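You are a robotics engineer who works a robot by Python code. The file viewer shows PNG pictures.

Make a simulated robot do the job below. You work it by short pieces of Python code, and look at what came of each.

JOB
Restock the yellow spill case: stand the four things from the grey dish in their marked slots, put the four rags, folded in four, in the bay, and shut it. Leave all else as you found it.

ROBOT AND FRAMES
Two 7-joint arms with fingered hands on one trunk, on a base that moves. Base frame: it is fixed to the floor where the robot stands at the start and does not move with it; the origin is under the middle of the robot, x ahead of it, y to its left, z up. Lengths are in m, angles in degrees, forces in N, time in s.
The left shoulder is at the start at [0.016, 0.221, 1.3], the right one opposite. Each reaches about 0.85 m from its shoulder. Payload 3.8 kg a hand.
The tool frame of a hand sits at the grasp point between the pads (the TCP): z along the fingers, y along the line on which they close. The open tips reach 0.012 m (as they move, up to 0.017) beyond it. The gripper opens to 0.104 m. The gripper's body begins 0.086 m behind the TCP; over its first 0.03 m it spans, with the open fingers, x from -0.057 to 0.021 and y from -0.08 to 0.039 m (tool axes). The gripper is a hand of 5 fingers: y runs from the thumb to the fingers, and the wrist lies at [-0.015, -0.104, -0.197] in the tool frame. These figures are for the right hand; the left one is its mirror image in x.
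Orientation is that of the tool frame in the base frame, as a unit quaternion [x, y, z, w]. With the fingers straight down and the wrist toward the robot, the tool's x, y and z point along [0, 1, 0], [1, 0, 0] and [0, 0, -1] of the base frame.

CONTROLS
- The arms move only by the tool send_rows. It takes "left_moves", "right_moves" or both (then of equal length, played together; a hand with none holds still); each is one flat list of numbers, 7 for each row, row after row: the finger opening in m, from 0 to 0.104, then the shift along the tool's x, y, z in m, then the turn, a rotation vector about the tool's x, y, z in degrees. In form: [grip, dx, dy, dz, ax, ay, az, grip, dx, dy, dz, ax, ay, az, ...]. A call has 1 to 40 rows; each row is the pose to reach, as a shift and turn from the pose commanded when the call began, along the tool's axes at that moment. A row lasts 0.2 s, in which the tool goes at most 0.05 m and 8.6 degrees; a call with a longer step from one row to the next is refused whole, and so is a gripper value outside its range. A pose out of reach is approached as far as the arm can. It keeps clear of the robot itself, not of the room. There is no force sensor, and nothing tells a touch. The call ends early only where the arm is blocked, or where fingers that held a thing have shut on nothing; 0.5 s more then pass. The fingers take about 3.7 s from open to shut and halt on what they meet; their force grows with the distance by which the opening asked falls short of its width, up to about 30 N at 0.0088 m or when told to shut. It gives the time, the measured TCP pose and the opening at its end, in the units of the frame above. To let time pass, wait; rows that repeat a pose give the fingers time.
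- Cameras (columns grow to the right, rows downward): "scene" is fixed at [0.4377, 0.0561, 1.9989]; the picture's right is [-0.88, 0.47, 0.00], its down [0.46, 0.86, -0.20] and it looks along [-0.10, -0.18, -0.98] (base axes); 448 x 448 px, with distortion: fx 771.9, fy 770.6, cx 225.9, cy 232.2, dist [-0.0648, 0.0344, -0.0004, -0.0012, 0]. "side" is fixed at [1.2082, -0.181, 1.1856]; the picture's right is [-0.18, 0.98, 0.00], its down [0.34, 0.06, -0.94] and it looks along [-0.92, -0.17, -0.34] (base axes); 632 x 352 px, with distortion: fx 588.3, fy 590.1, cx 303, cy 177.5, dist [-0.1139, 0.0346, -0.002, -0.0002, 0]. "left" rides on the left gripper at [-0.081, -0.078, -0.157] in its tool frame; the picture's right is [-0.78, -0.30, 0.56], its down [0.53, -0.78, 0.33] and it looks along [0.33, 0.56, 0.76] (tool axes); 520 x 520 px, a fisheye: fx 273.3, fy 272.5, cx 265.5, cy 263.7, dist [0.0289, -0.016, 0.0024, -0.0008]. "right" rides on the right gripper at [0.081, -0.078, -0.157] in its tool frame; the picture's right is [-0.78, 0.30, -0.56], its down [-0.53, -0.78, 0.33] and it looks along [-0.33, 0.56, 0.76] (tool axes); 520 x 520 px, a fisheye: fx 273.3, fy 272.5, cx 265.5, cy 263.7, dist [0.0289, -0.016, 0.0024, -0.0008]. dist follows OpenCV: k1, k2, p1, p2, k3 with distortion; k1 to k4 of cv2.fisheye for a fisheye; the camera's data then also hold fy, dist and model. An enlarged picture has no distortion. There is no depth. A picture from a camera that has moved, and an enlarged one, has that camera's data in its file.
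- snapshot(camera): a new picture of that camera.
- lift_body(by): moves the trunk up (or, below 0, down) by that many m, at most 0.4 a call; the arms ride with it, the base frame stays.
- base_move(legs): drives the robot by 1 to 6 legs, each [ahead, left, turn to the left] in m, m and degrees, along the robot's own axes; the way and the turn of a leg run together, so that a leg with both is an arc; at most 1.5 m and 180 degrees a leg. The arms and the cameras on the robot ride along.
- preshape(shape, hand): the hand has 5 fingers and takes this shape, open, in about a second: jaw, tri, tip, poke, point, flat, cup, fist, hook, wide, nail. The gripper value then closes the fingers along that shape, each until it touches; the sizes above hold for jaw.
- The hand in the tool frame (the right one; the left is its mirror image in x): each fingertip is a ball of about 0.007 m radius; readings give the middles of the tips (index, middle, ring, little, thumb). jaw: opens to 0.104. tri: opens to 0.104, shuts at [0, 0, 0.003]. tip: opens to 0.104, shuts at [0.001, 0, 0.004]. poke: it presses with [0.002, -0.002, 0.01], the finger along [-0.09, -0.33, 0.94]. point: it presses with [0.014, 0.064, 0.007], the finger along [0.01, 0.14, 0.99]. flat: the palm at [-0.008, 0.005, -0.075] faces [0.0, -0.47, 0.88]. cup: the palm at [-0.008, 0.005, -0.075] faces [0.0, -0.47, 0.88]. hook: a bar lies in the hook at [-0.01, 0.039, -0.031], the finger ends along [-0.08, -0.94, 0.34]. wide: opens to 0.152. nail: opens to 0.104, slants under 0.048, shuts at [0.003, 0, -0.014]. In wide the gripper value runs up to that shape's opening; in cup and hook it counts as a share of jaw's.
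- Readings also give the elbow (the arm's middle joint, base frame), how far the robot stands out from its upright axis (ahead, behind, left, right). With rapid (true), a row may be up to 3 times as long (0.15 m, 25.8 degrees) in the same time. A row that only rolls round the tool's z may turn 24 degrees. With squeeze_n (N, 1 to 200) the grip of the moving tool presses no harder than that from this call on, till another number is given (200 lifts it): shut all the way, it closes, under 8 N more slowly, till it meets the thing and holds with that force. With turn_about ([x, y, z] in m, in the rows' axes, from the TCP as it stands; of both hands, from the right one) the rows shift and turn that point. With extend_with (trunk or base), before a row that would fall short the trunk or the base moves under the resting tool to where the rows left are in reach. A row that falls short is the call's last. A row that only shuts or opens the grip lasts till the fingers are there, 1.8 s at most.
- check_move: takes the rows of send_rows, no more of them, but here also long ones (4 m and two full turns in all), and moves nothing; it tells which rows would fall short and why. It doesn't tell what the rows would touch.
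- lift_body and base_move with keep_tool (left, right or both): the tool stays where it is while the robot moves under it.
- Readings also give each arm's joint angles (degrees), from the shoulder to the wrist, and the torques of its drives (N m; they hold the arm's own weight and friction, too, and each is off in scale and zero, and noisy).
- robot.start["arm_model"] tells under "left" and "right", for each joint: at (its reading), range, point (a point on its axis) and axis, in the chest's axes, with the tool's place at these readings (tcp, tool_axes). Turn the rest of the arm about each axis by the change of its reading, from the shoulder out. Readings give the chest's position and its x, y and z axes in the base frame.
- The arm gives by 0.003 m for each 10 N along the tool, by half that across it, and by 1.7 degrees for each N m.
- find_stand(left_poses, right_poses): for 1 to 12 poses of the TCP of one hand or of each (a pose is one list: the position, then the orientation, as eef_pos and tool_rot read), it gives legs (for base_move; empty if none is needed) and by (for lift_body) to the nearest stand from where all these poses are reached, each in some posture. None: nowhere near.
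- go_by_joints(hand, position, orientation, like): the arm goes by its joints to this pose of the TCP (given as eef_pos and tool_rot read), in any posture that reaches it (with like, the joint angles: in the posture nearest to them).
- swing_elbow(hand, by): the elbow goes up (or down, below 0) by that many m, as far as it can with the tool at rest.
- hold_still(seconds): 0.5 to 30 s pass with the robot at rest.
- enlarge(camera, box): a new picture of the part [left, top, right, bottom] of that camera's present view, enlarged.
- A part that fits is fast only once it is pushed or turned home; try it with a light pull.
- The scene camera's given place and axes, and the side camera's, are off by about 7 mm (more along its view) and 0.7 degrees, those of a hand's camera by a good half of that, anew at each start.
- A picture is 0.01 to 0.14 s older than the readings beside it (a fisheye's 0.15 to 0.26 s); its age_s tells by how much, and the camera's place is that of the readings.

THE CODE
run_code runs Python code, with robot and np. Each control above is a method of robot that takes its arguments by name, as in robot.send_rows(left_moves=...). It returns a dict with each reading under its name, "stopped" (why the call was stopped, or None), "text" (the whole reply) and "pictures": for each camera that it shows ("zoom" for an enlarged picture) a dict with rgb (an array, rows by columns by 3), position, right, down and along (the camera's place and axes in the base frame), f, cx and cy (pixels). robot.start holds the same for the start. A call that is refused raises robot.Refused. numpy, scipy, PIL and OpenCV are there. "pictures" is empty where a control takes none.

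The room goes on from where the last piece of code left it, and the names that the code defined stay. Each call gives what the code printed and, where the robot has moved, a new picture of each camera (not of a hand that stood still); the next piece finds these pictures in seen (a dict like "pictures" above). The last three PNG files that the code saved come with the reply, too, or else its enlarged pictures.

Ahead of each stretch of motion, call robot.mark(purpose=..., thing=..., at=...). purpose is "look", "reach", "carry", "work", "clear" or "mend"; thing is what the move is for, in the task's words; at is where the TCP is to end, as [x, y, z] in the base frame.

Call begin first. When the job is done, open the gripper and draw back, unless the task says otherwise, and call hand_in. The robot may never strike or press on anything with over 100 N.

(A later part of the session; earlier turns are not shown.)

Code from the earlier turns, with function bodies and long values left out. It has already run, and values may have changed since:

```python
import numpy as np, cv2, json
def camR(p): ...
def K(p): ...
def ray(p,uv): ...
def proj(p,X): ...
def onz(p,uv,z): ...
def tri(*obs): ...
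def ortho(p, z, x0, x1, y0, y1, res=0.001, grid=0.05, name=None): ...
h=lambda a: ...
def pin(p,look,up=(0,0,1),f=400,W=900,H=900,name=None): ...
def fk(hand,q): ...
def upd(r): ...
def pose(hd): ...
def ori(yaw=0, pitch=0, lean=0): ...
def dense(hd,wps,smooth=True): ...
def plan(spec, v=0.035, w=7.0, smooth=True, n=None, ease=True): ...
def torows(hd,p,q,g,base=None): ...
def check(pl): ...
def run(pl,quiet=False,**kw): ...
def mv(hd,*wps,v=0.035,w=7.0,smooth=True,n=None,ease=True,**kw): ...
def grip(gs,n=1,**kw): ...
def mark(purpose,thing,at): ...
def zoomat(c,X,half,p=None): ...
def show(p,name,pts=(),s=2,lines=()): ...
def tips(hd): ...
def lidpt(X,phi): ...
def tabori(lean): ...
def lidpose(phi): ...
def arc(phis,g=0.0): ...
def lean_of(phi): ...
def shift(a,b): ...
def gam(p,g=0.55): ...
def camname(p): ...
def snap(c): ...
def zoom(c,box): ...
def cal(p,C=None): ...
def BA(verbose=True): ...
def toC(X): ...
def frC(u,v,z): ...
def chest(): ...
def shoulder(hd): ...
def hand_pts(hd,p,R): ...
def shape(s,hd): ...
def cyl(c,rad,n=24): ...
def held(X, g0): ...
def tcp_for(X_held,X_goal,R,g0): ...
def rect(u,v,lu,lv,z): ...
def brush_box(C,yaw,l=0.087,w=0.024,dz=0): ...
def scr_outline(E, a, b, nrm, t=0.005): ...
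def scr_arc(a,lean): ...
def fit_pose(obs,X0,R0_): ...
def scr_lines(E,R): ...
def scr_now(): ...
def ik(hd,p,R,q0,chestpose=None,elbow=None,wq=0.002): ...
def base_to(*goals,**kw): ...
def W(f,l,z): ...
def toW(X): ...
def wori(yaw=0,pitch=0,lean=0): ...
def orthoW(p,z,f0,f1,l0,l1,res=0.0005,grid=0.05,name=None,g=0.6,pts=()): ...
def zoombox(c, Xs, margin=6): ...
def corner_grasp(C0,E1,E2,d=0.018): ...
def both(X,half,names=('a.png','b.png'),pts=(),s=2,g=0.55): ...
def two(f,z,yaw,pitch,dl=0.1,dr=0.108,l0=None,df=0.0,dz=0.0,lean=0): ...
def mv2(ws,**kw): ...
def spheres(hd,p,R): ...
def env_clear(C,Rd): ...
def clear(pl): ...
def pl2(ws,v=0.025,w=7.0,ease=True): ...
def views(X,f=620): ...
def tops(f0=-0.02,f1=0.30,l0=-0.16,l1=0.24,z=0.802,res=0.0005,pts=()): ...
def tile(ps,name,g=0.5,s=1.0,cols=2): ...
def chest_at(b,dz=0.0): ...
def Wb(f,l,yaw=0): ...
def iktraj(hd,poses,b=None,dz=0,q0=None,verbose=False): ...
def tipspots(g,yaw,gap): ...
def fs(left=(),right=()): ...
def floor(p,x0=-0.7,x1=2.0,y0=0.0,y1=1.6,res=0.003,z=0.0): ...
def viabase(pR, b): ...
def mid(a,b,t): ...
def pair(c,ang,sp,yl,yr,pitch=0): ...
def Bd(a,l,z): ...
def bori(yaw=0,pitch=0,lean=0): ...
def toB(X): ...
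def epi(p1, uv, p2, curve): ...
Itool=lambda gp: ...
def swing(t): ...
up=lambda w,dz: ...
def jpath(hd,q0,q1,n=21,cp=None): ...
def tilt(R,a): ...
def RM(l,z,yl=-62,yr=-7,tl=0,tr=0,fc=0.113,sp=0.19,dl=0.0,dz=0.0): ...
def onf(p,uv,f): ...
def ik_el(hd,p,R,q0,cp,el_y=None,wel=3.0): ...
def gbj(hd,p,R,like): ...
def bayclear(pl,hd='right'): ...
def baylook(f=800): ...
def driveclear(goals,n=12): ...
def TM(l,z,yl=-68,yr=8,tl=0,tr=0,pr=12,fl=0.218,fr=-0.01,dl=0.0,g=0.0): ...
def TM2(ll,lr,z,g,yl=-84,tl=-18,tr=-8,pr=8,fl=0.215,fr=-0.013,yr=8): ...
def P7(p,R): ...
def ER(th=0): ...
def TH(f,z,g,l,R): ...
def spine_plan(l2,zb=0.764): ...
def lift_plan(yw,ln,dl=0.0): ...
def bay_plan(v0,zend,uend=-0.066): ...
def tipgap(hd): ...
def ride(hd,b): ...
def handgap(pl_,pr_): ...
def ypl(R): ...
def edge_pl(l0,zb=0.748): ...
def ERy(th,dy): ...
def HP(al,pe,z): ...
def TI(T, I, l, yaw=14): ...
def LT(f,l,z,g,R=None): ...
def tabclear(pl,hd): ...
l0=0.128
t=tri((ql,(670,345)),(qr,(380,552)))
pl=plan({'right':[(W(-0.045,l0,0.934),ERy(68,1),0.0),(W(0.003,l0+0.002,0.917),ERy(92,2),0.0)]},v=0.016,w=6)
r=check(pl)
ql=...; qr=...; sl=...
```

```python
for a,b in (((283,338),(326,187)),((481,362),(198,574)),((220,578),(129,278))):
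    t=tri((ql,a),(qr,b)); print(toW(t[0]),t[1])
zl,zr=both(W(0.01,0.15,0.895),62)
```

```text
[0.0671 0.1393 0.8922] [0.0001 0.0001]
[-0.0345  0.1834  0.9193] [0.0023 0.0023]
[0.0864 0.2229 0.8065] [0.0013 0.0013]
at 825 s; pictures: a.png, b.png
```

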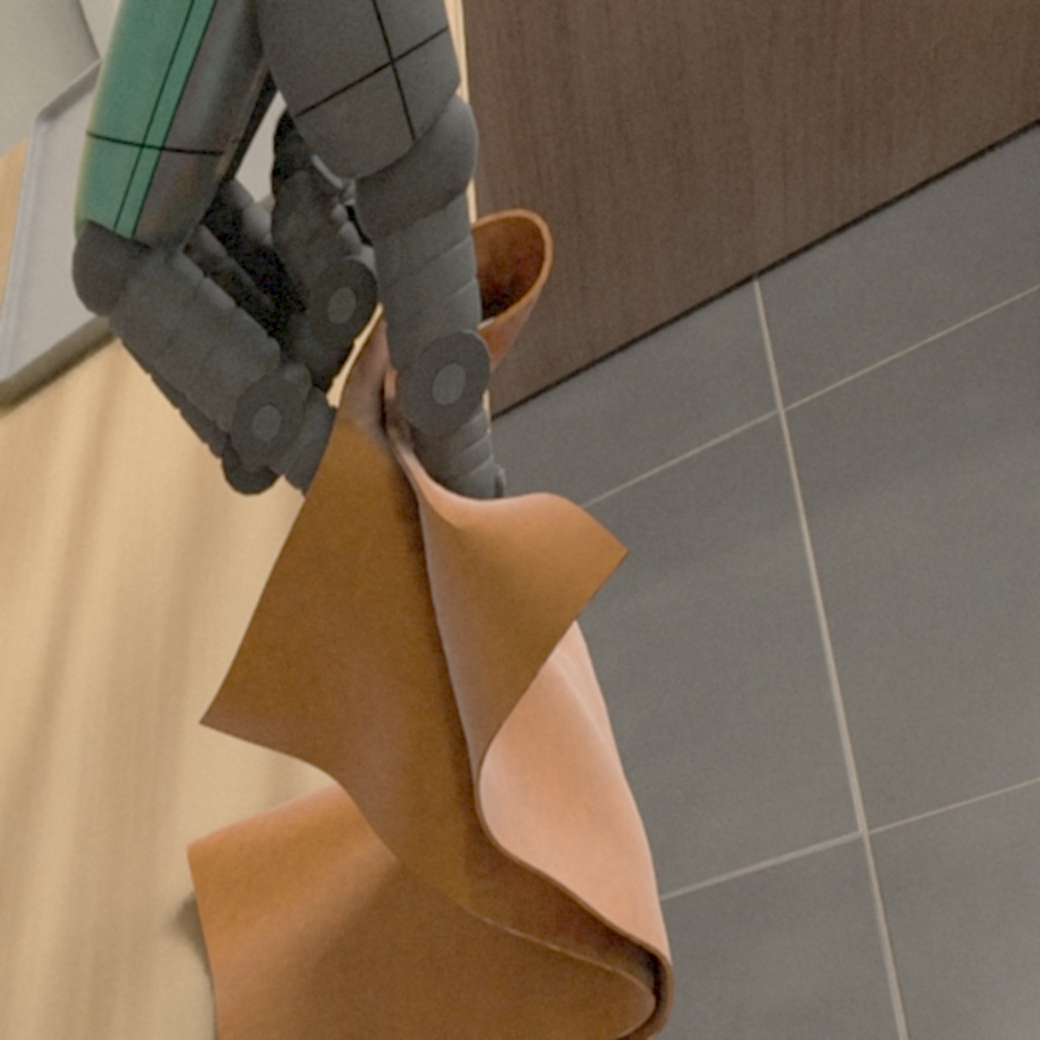

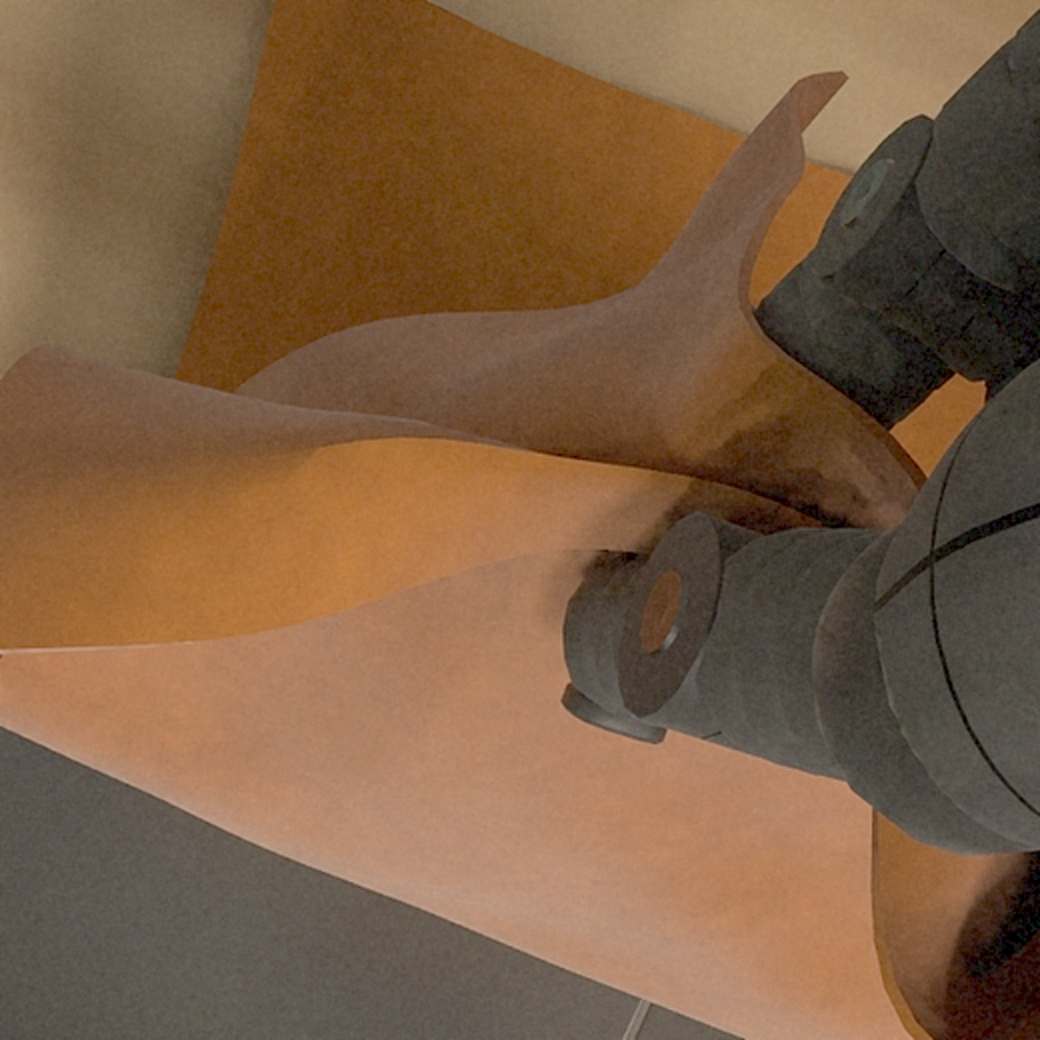

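```python
pl=plan({'right':[(W(0.036,0.158,0.888),ERy(108,10),0.0)]},v=0.014,w=6)
clear(pl); r=check(pl)
if 'every row' in r['text']:
    run(pl)
    sl=cal(snap('left')); orthoW(sl,0.802,-0.10,0.22,0.0,0.28,res=0.0005,grid=0.02,name='c.png')
    ql,qr=views(W(0.04,0.16,0.85),f=900)
```

```text
clear {'lid': 0.252, 'shelf': 0.287, 'wall': 0.535, 'case': 0.324, 'hands': 0.18}
every row is in reach
right fingertips at the last pose, as now bent (base frame): [[1.036, 0.153, 0.882], [1.004, 0.13, 0.934], [0.987, 0.127, 0.935], [0.974, 0.126, 0.935], [1.032, 0.165, 0.888]]
right rows 5 at [1.0321 0.1551 0.8879] err mm [-0.  -0.7 -0.1] deg 0.3 grip 0.0 elbow [0.851, 0.468, 1.071] q [39.7, 15.8, -35.4, 73.0, 49.2, -83.8, 21.1]
at 827 s; pictures: scene, right, side, c.png, a.png, b.png
```

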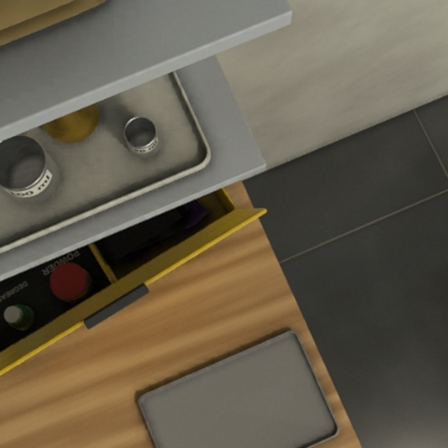

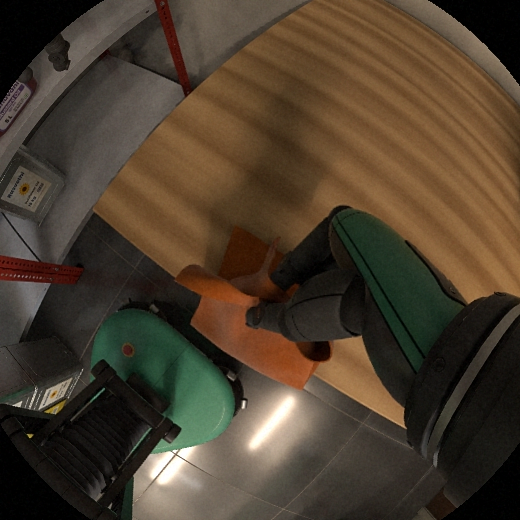

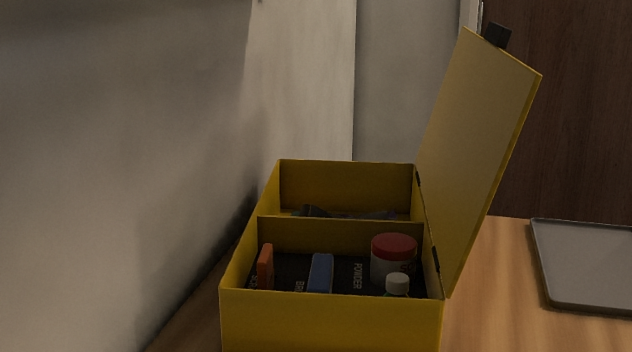

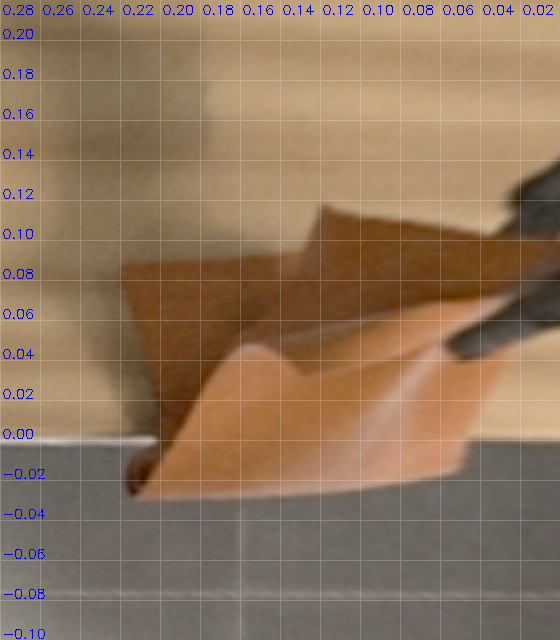

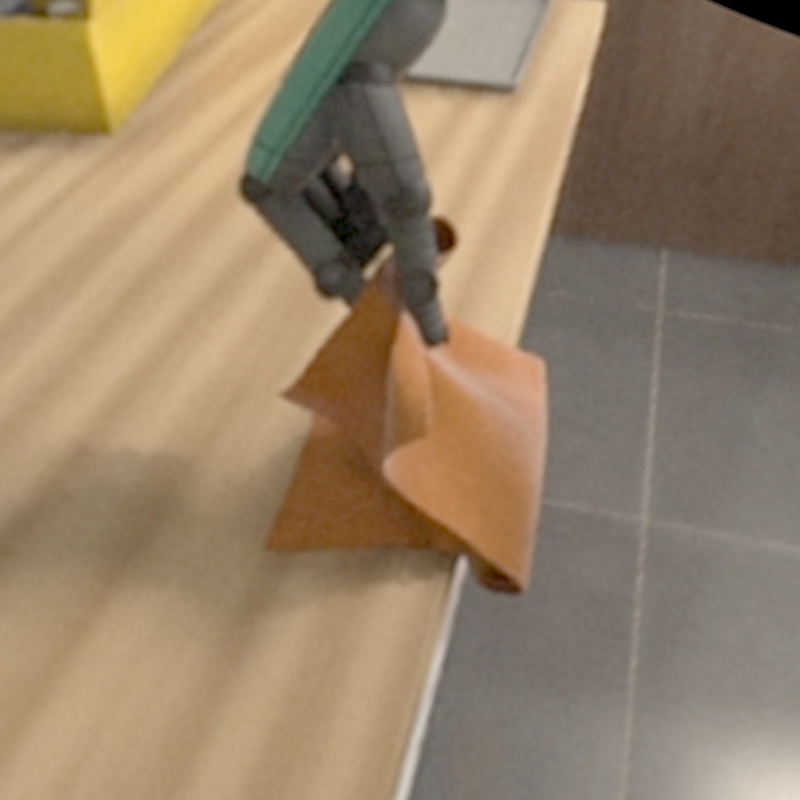

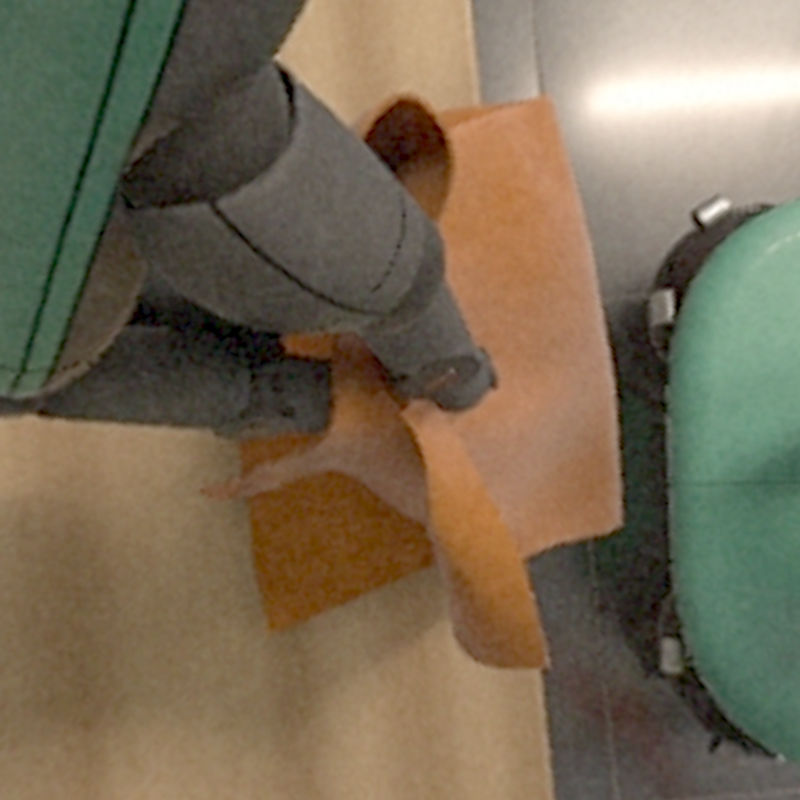

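```python
for a,b in (((284,395),(203,491)),((430,438),(548,668))):
    t=tri((ql,a),(qr,b)); print(toW(t[0]),t[1])
pl=plan({'right':[(W(0.056,0.16,0.846),ERy(120,9),0.0)]},v=0.012,w=5)
clear(pl); r=check(pl)
if 'every row' in r['text']:
    run(pl)
    sl=cal(snap('left')); orthoW(sl,0.802,-0.10,0.22,0.0,0.28,res=0.0005,grid=0.02,name='c.png')
    ql,qr=views(W(0.05,0.16,0.83),f=900)
```

```text
[0.09   0.1773 0.8571] [0.0013 0.0013]
[0.014  0.2212 0.8887] [0.0011 0.0011]
clear {'lid': 0.221, 'shelf': 0.263, 'wall': 0.489, 'case': 0.292, 'hands': 0.163}
every row is in reach
right fingertips at the last pose, as now bent (base frame): [[1.036, 0.135, 0.84], [1.005, 0.102, 0.887], [0.987, 0.1, 0.887], [0.974, 0.099, 0.887], [1.033, 0.145, 0.848]]
right rows 5 at [1.0321 0.1367 0.8458] err mm [-0.5  1.  -0.2] deg 0.2 grip 0.0 elbow [0.903, 0.4131, 1.1141] q [52.4, 4.1, -37.0, 38.2, 50.3, -82.5, 12.5]
at 829 s; pictures: scene, right, side, c.png, a.png, b.png
```

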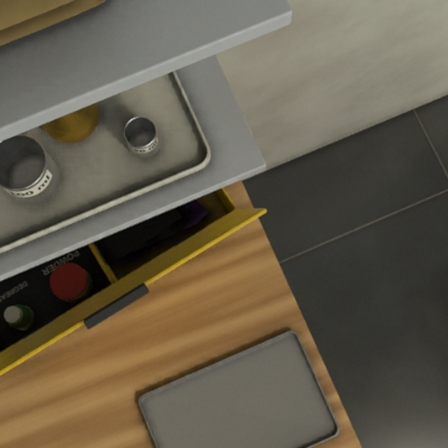

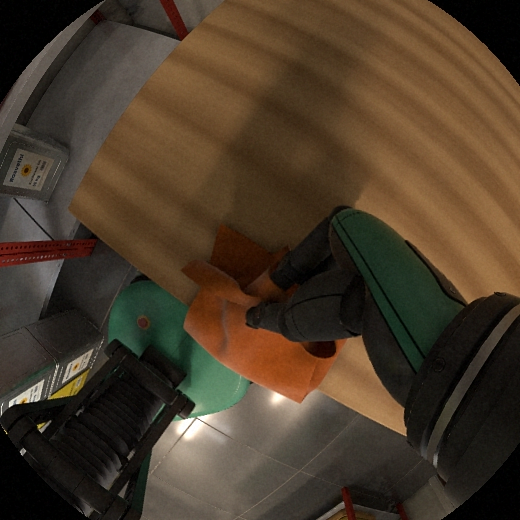

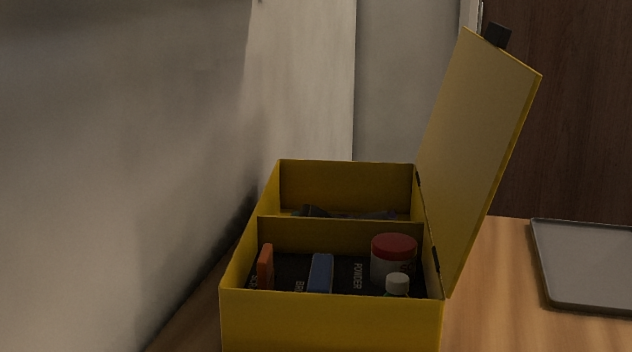

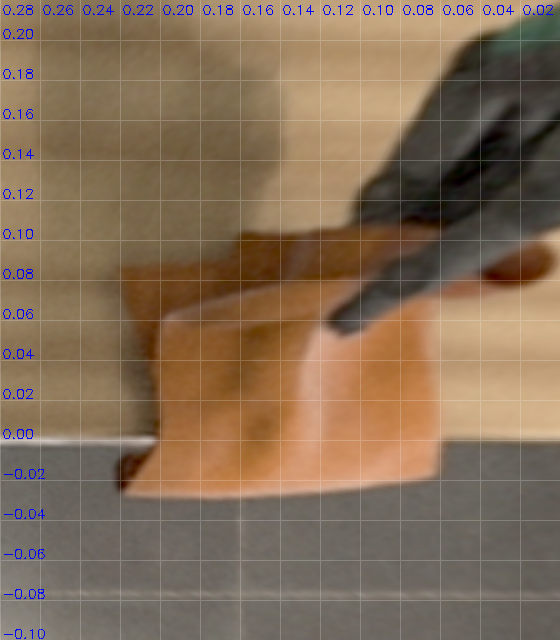

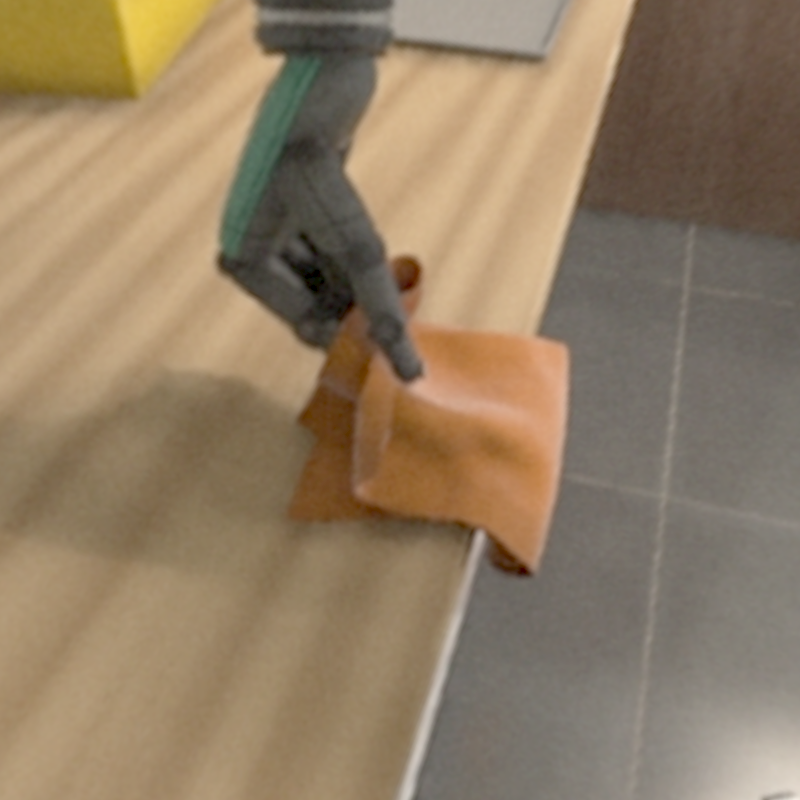

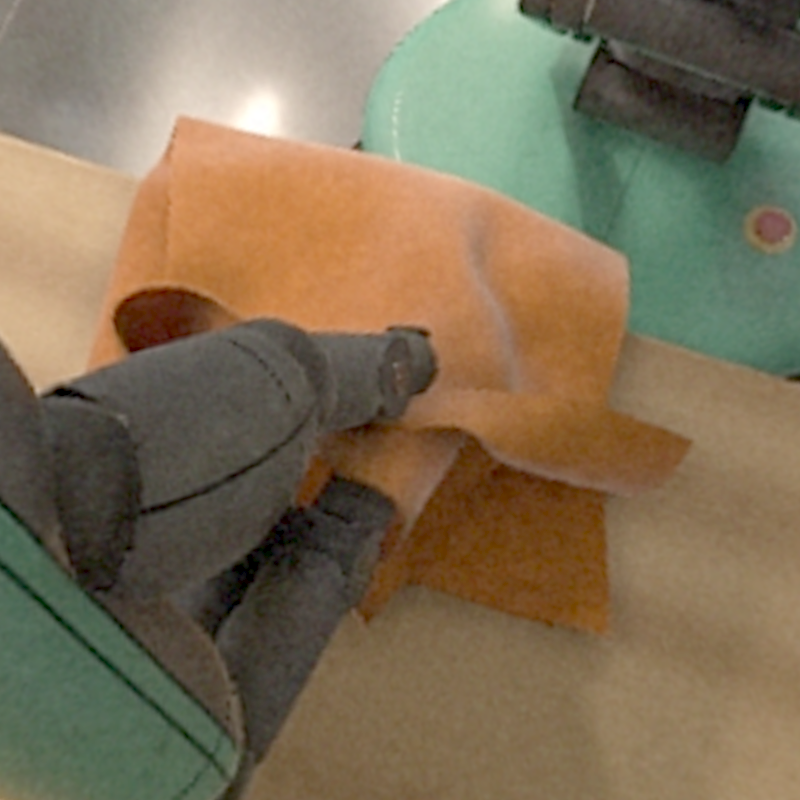

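```python
t=tri((ql,(299,422)),(qr,(366,625))); print(toW(t[0]),t[1])
zl,zr=both(W(0.065,0.175,0.825),42,g=0.5)
```

```text
[0.1002 0.1677 0.809 ] [0.0009 0.0009]
at 829 s; pictures: a.png, b.png
```

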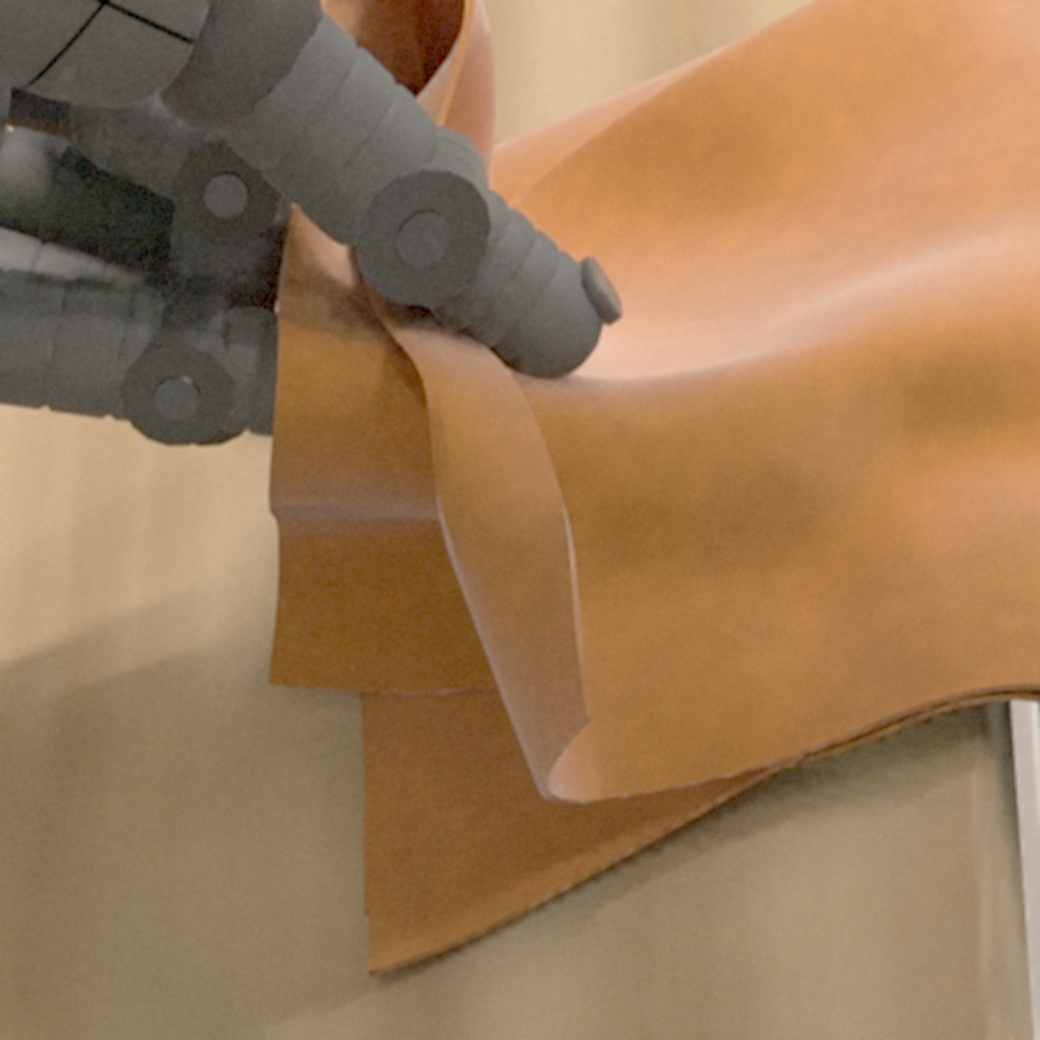

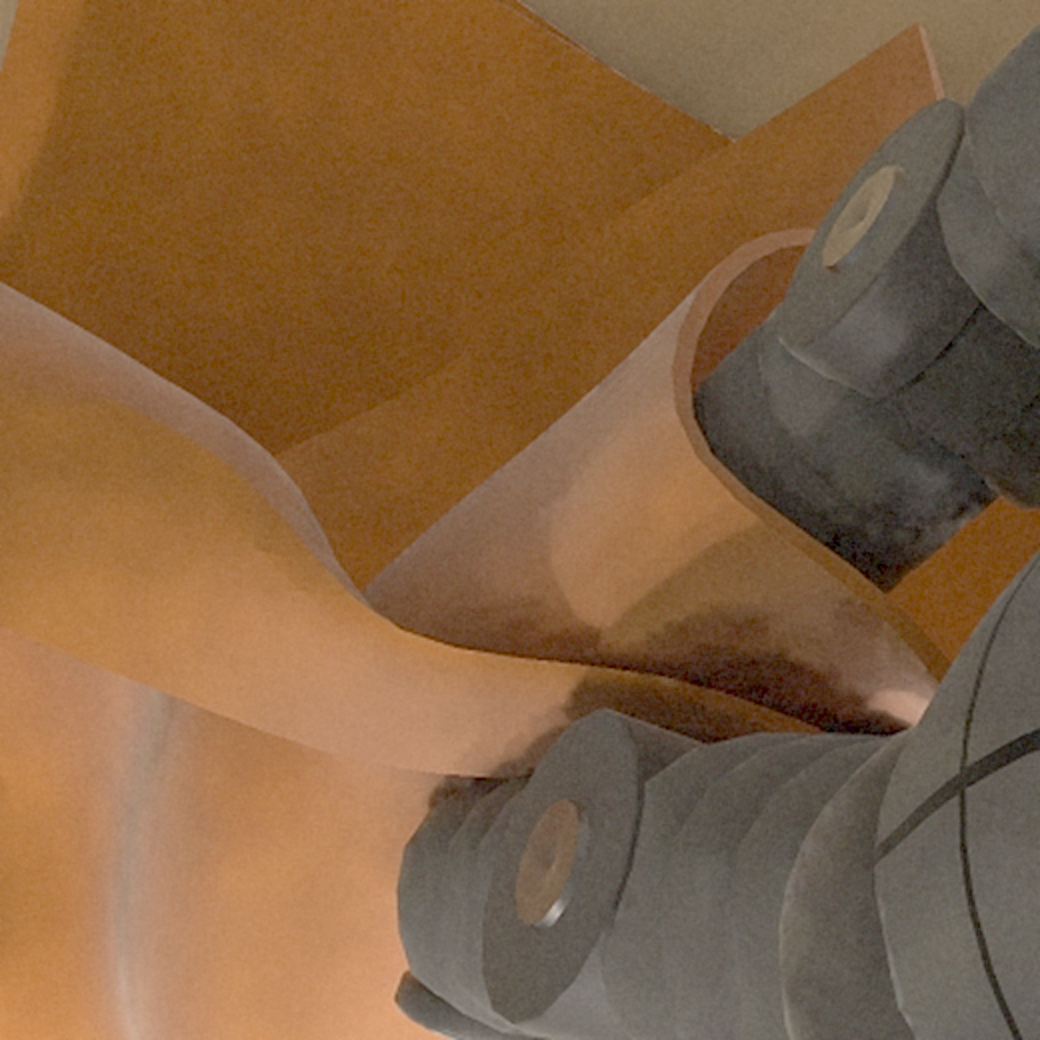

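```python
pl=plan({'right':[(W(0.062,0.142,0.838),ERy(121,5),0.0),(W(0.068,0.124,0.835),ERy(122,1),0.0)]},v=0.008,w=4)
clear(pl); r=check(pl)
if 'every row' in r['text']:
    run(pl)
    sl=cal(snap('left')); orthoW(sl,0.802,-0.10,0.22,0.0,0.28,res=0.0005,grid=0.02,name='c.png')
    ql,qr=views(W(0.05,0.15,0.83),f=900)
```

```text
clear {'lid': 0.188, 'shelf': 0.264, 'wall': 0.482, 'case': 0.259, 'hands': 0.167}
every row is in reach
right fingertips at the last pose, as now bent (base frame): [[1.0, 0.124, 0.829], [0.964, 0.094, 0.875], [0.946, 0.095, 0.875], [0.933, 0.096, 0.876], [0.998, 0.135, 0.837]]
right rows 6 at [0.9957 0.1257 0.8347] err mm [-0.2 -0.7 -0.3] deg 0.6 grip 0.0 elbow [0.898, 0.4049, 1.1271] q [55.3, 4.6, -34.8, 29.3, 50.3, -79.4, 13.8]
at 830 s; pictures: scene, right, side, c.png, a.png, b.png
```

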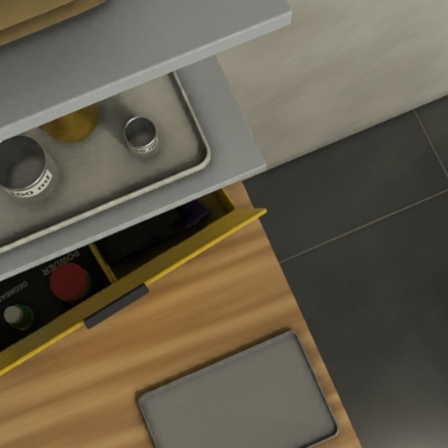

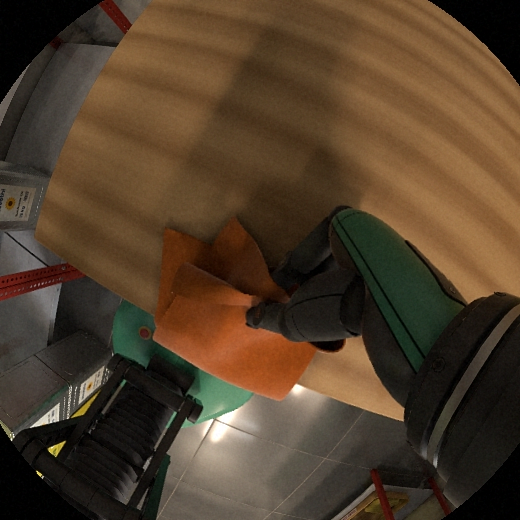

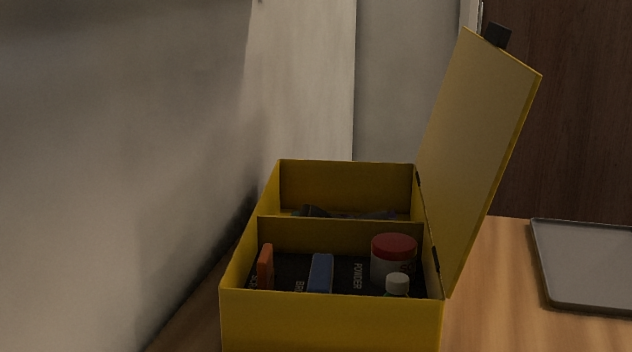

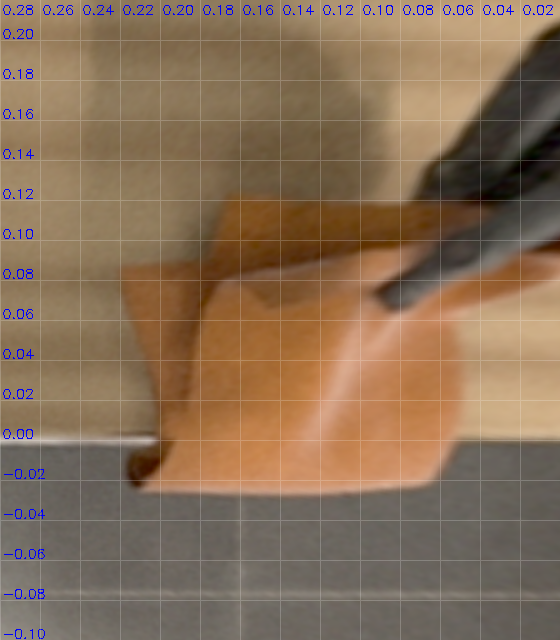

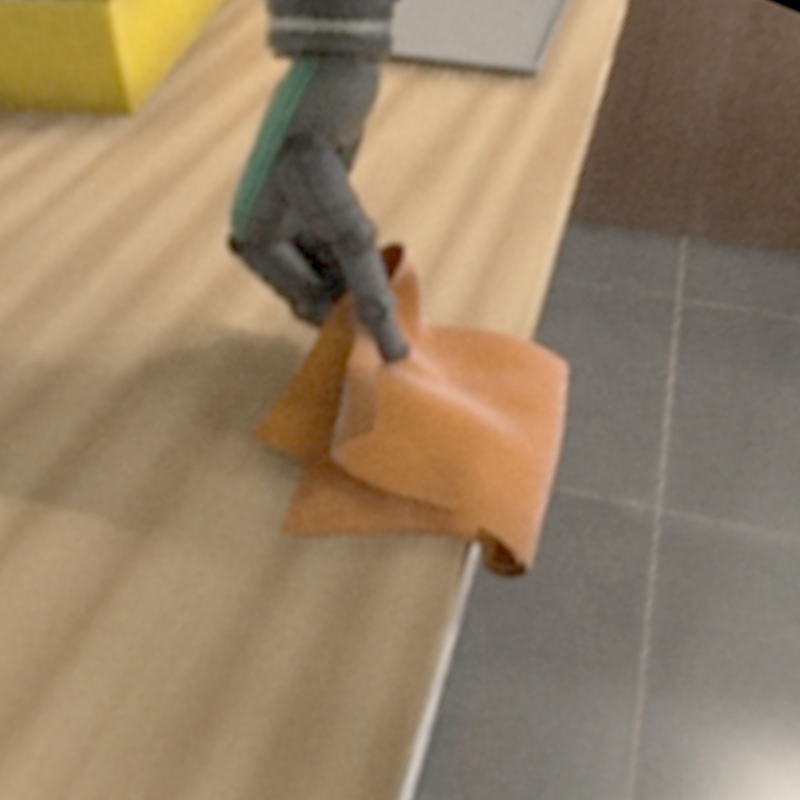

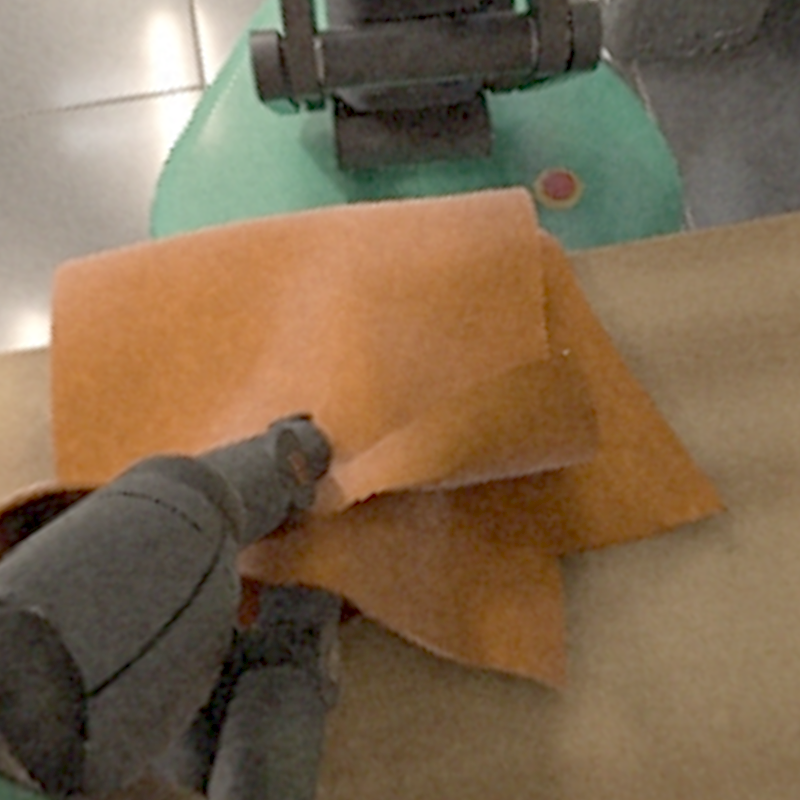

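```python
pl=plan({'right':[(W(0.055,0.138,0.835),ERy(122,4),0.0),(W(0.056,0.139,0.836),ERy(122,4),0.012)]},v=0.007,w=4)
clear(pl); r=check(pl)
if 'every row' in r['text']:
    run(pl)
    sl=cal(snap('left')); orthoW(sl,0.802,-0.10,0.22,0.0,0.28,res=0.0005,grid=0.02,name='c.png')
    zl,zr=both(W(0.06,0.165,0.825),52,g=0.5)
    print(toW(np.array(tips('right'))))
```

```text
clear {'lid': 0.192, 'shelf': 0.267, 'wall': 0.484, 'case': 0.263, 'hands': 0.189}
every row is in reach
right fingertips at the last pose, as now bent (base frame): [[1.016, 0.136, 0.831], [0.981, 0.104, 0.876], [0.964, 0.103, 0.876], [0.951, 0.103, 0.877], [1.013, 0.146, 0.839]]
right rows 6 at [1.0111 0.1373 0.8364] err mm [-0.6  0.1  0.4] deg 0.2 grip 0.0139 elbow [0.8961, 0.4142, 1.1141] q [52.2, 5.4, -35.4, 36.0, 50.2, -81.9, 14.5]
[[0.0633 0.142  0.8255]
 [0.0829 0.1143 0.868 ]
 [0.084  0.0955 0.8701]
 [0.084  0.0824 0.8725]
 [0.0444 0.1386 0.8435]]
at 833 s; pictures: scene, right, side, c.png, a.png, b.png
```

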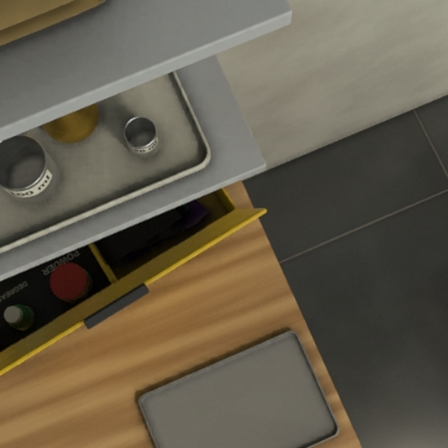

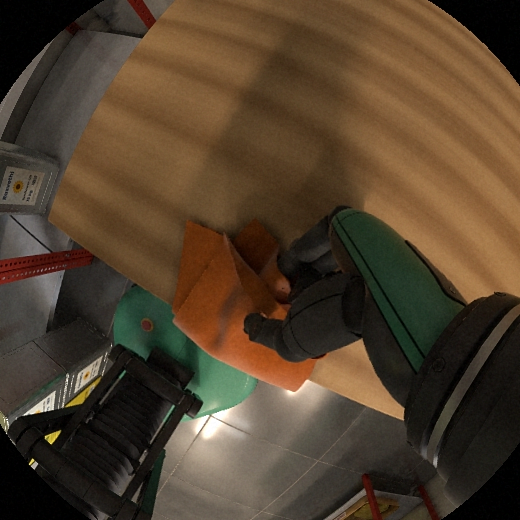

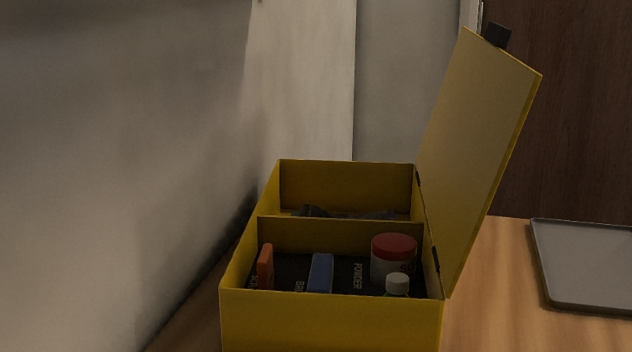

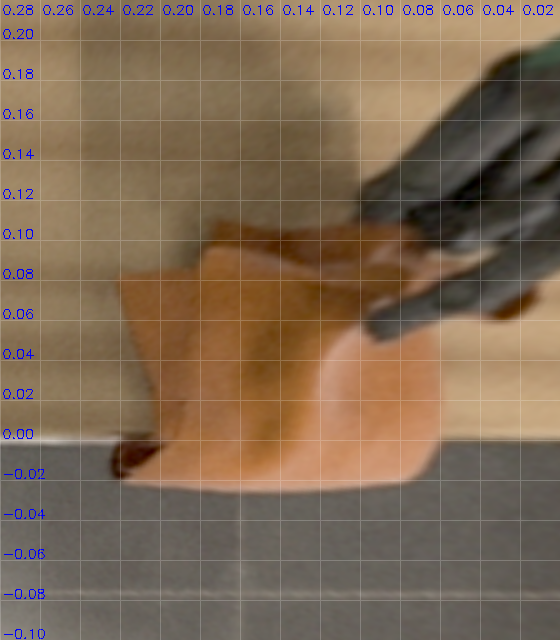

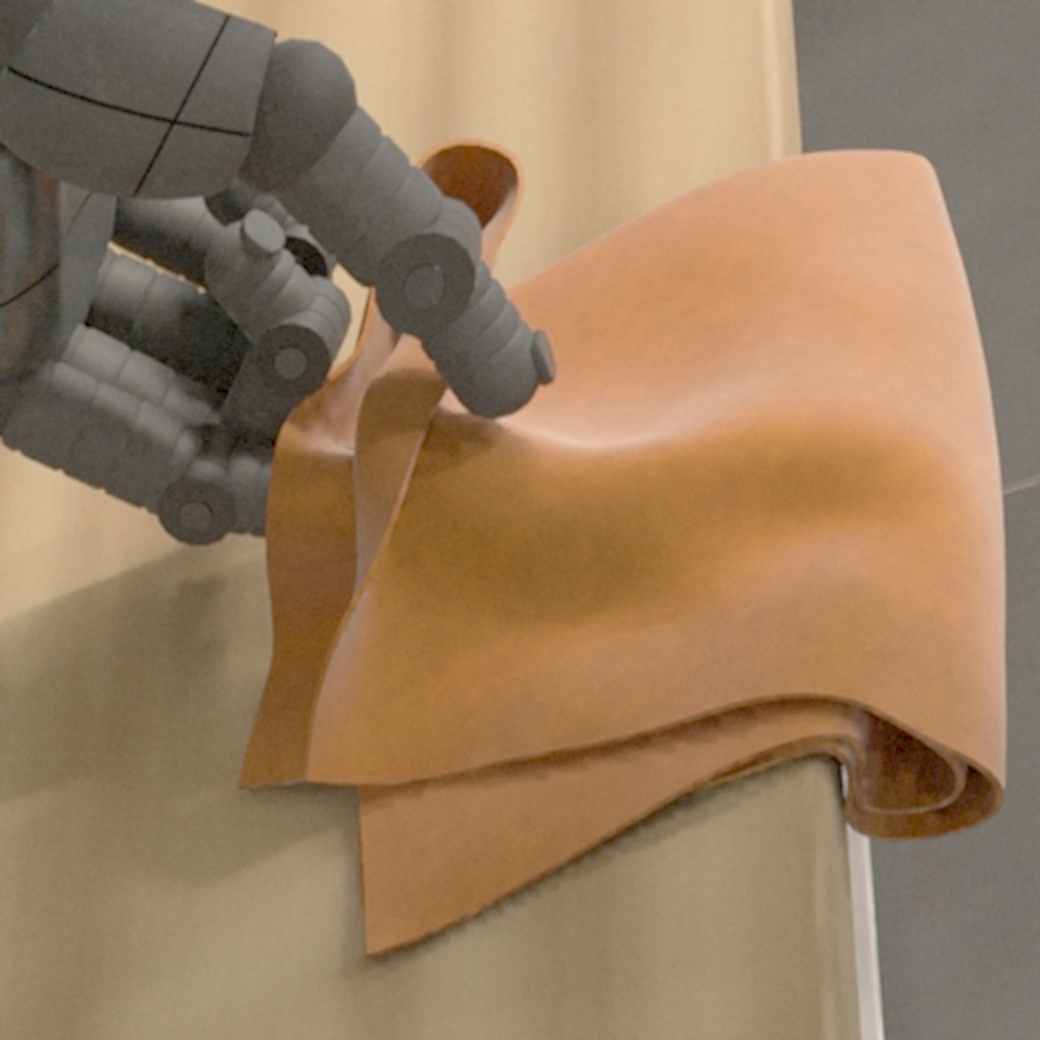

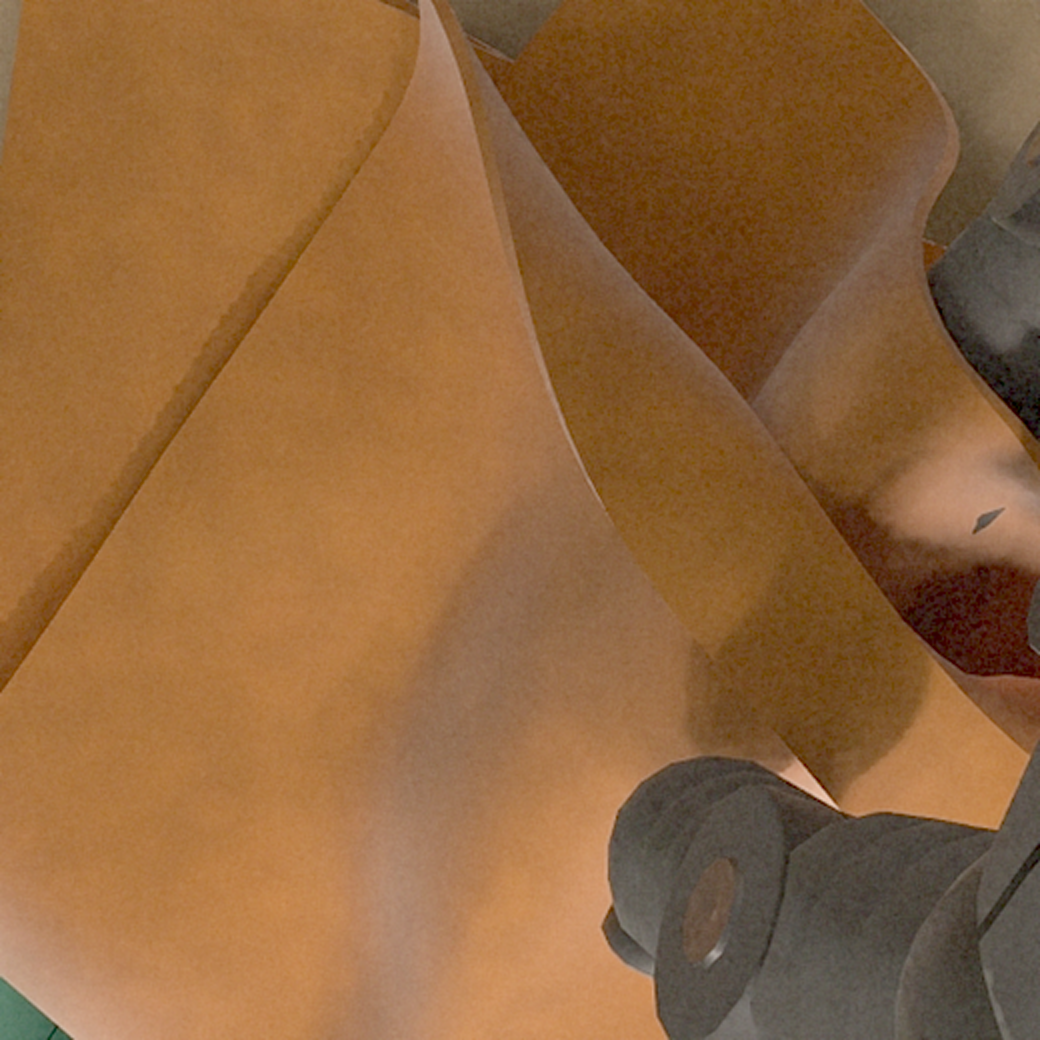

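```python
pl=plan({'right':[(W(0.068,0.142,0.837),ERy(119,4),0.018),(W(0.094,0.147,0.845),ERy(112,3),0.024),(W(0.108,0.147,0.868),ERy(102,2),0.03),(W(0.085,0.14,0.912),ERy(86,0),0.034),(W(0.0,0.135,0.908),ER(48),0.048)]},v=[0.008,0.01,0.014,0.025,0.03],w=7)
clear(pl); r=check(pl)
if 'every row' in r['text']:
    mark('clear','orange rag',W(0.0,0.135,0.908))
    run(pl)
    sl=cal(snap('left')); orthoW(sl,0.81,-0.10,0.22,0.0,0.28,res=0.0005,grid=0.02,name='c.png')
    ql,qr=views(W(0.04,0.14,0.82),f=900)
```

```text
clear {'lid': 0.205, 'shelf': 0.261, 'wall': 0.472, 'case': 0.268, 'hands': 0.184}
every row is in reach
right fingertips at the last pose, as now bent (base frame): [[1.015, 0.18, 0.912], [0.988, 0.219, 0.941], [0.97, 0.222, 0.941], [0.957, 0.225, 0.942], [1.013, 0.203, 0.898]]
right rows 15 at [1.012  0.1935 0.9081] err mm [0.2 0.1 0.1] deg 0.4 grip 0.0474 elbow [0.8177, 0.6881, 1.0188] q [-7.9, 28.8, -23.5, 114.3, 6.7, -21.4, 32.6]
at 836 s; pictures: scene, right, side, c.png, a.png, b.png
```

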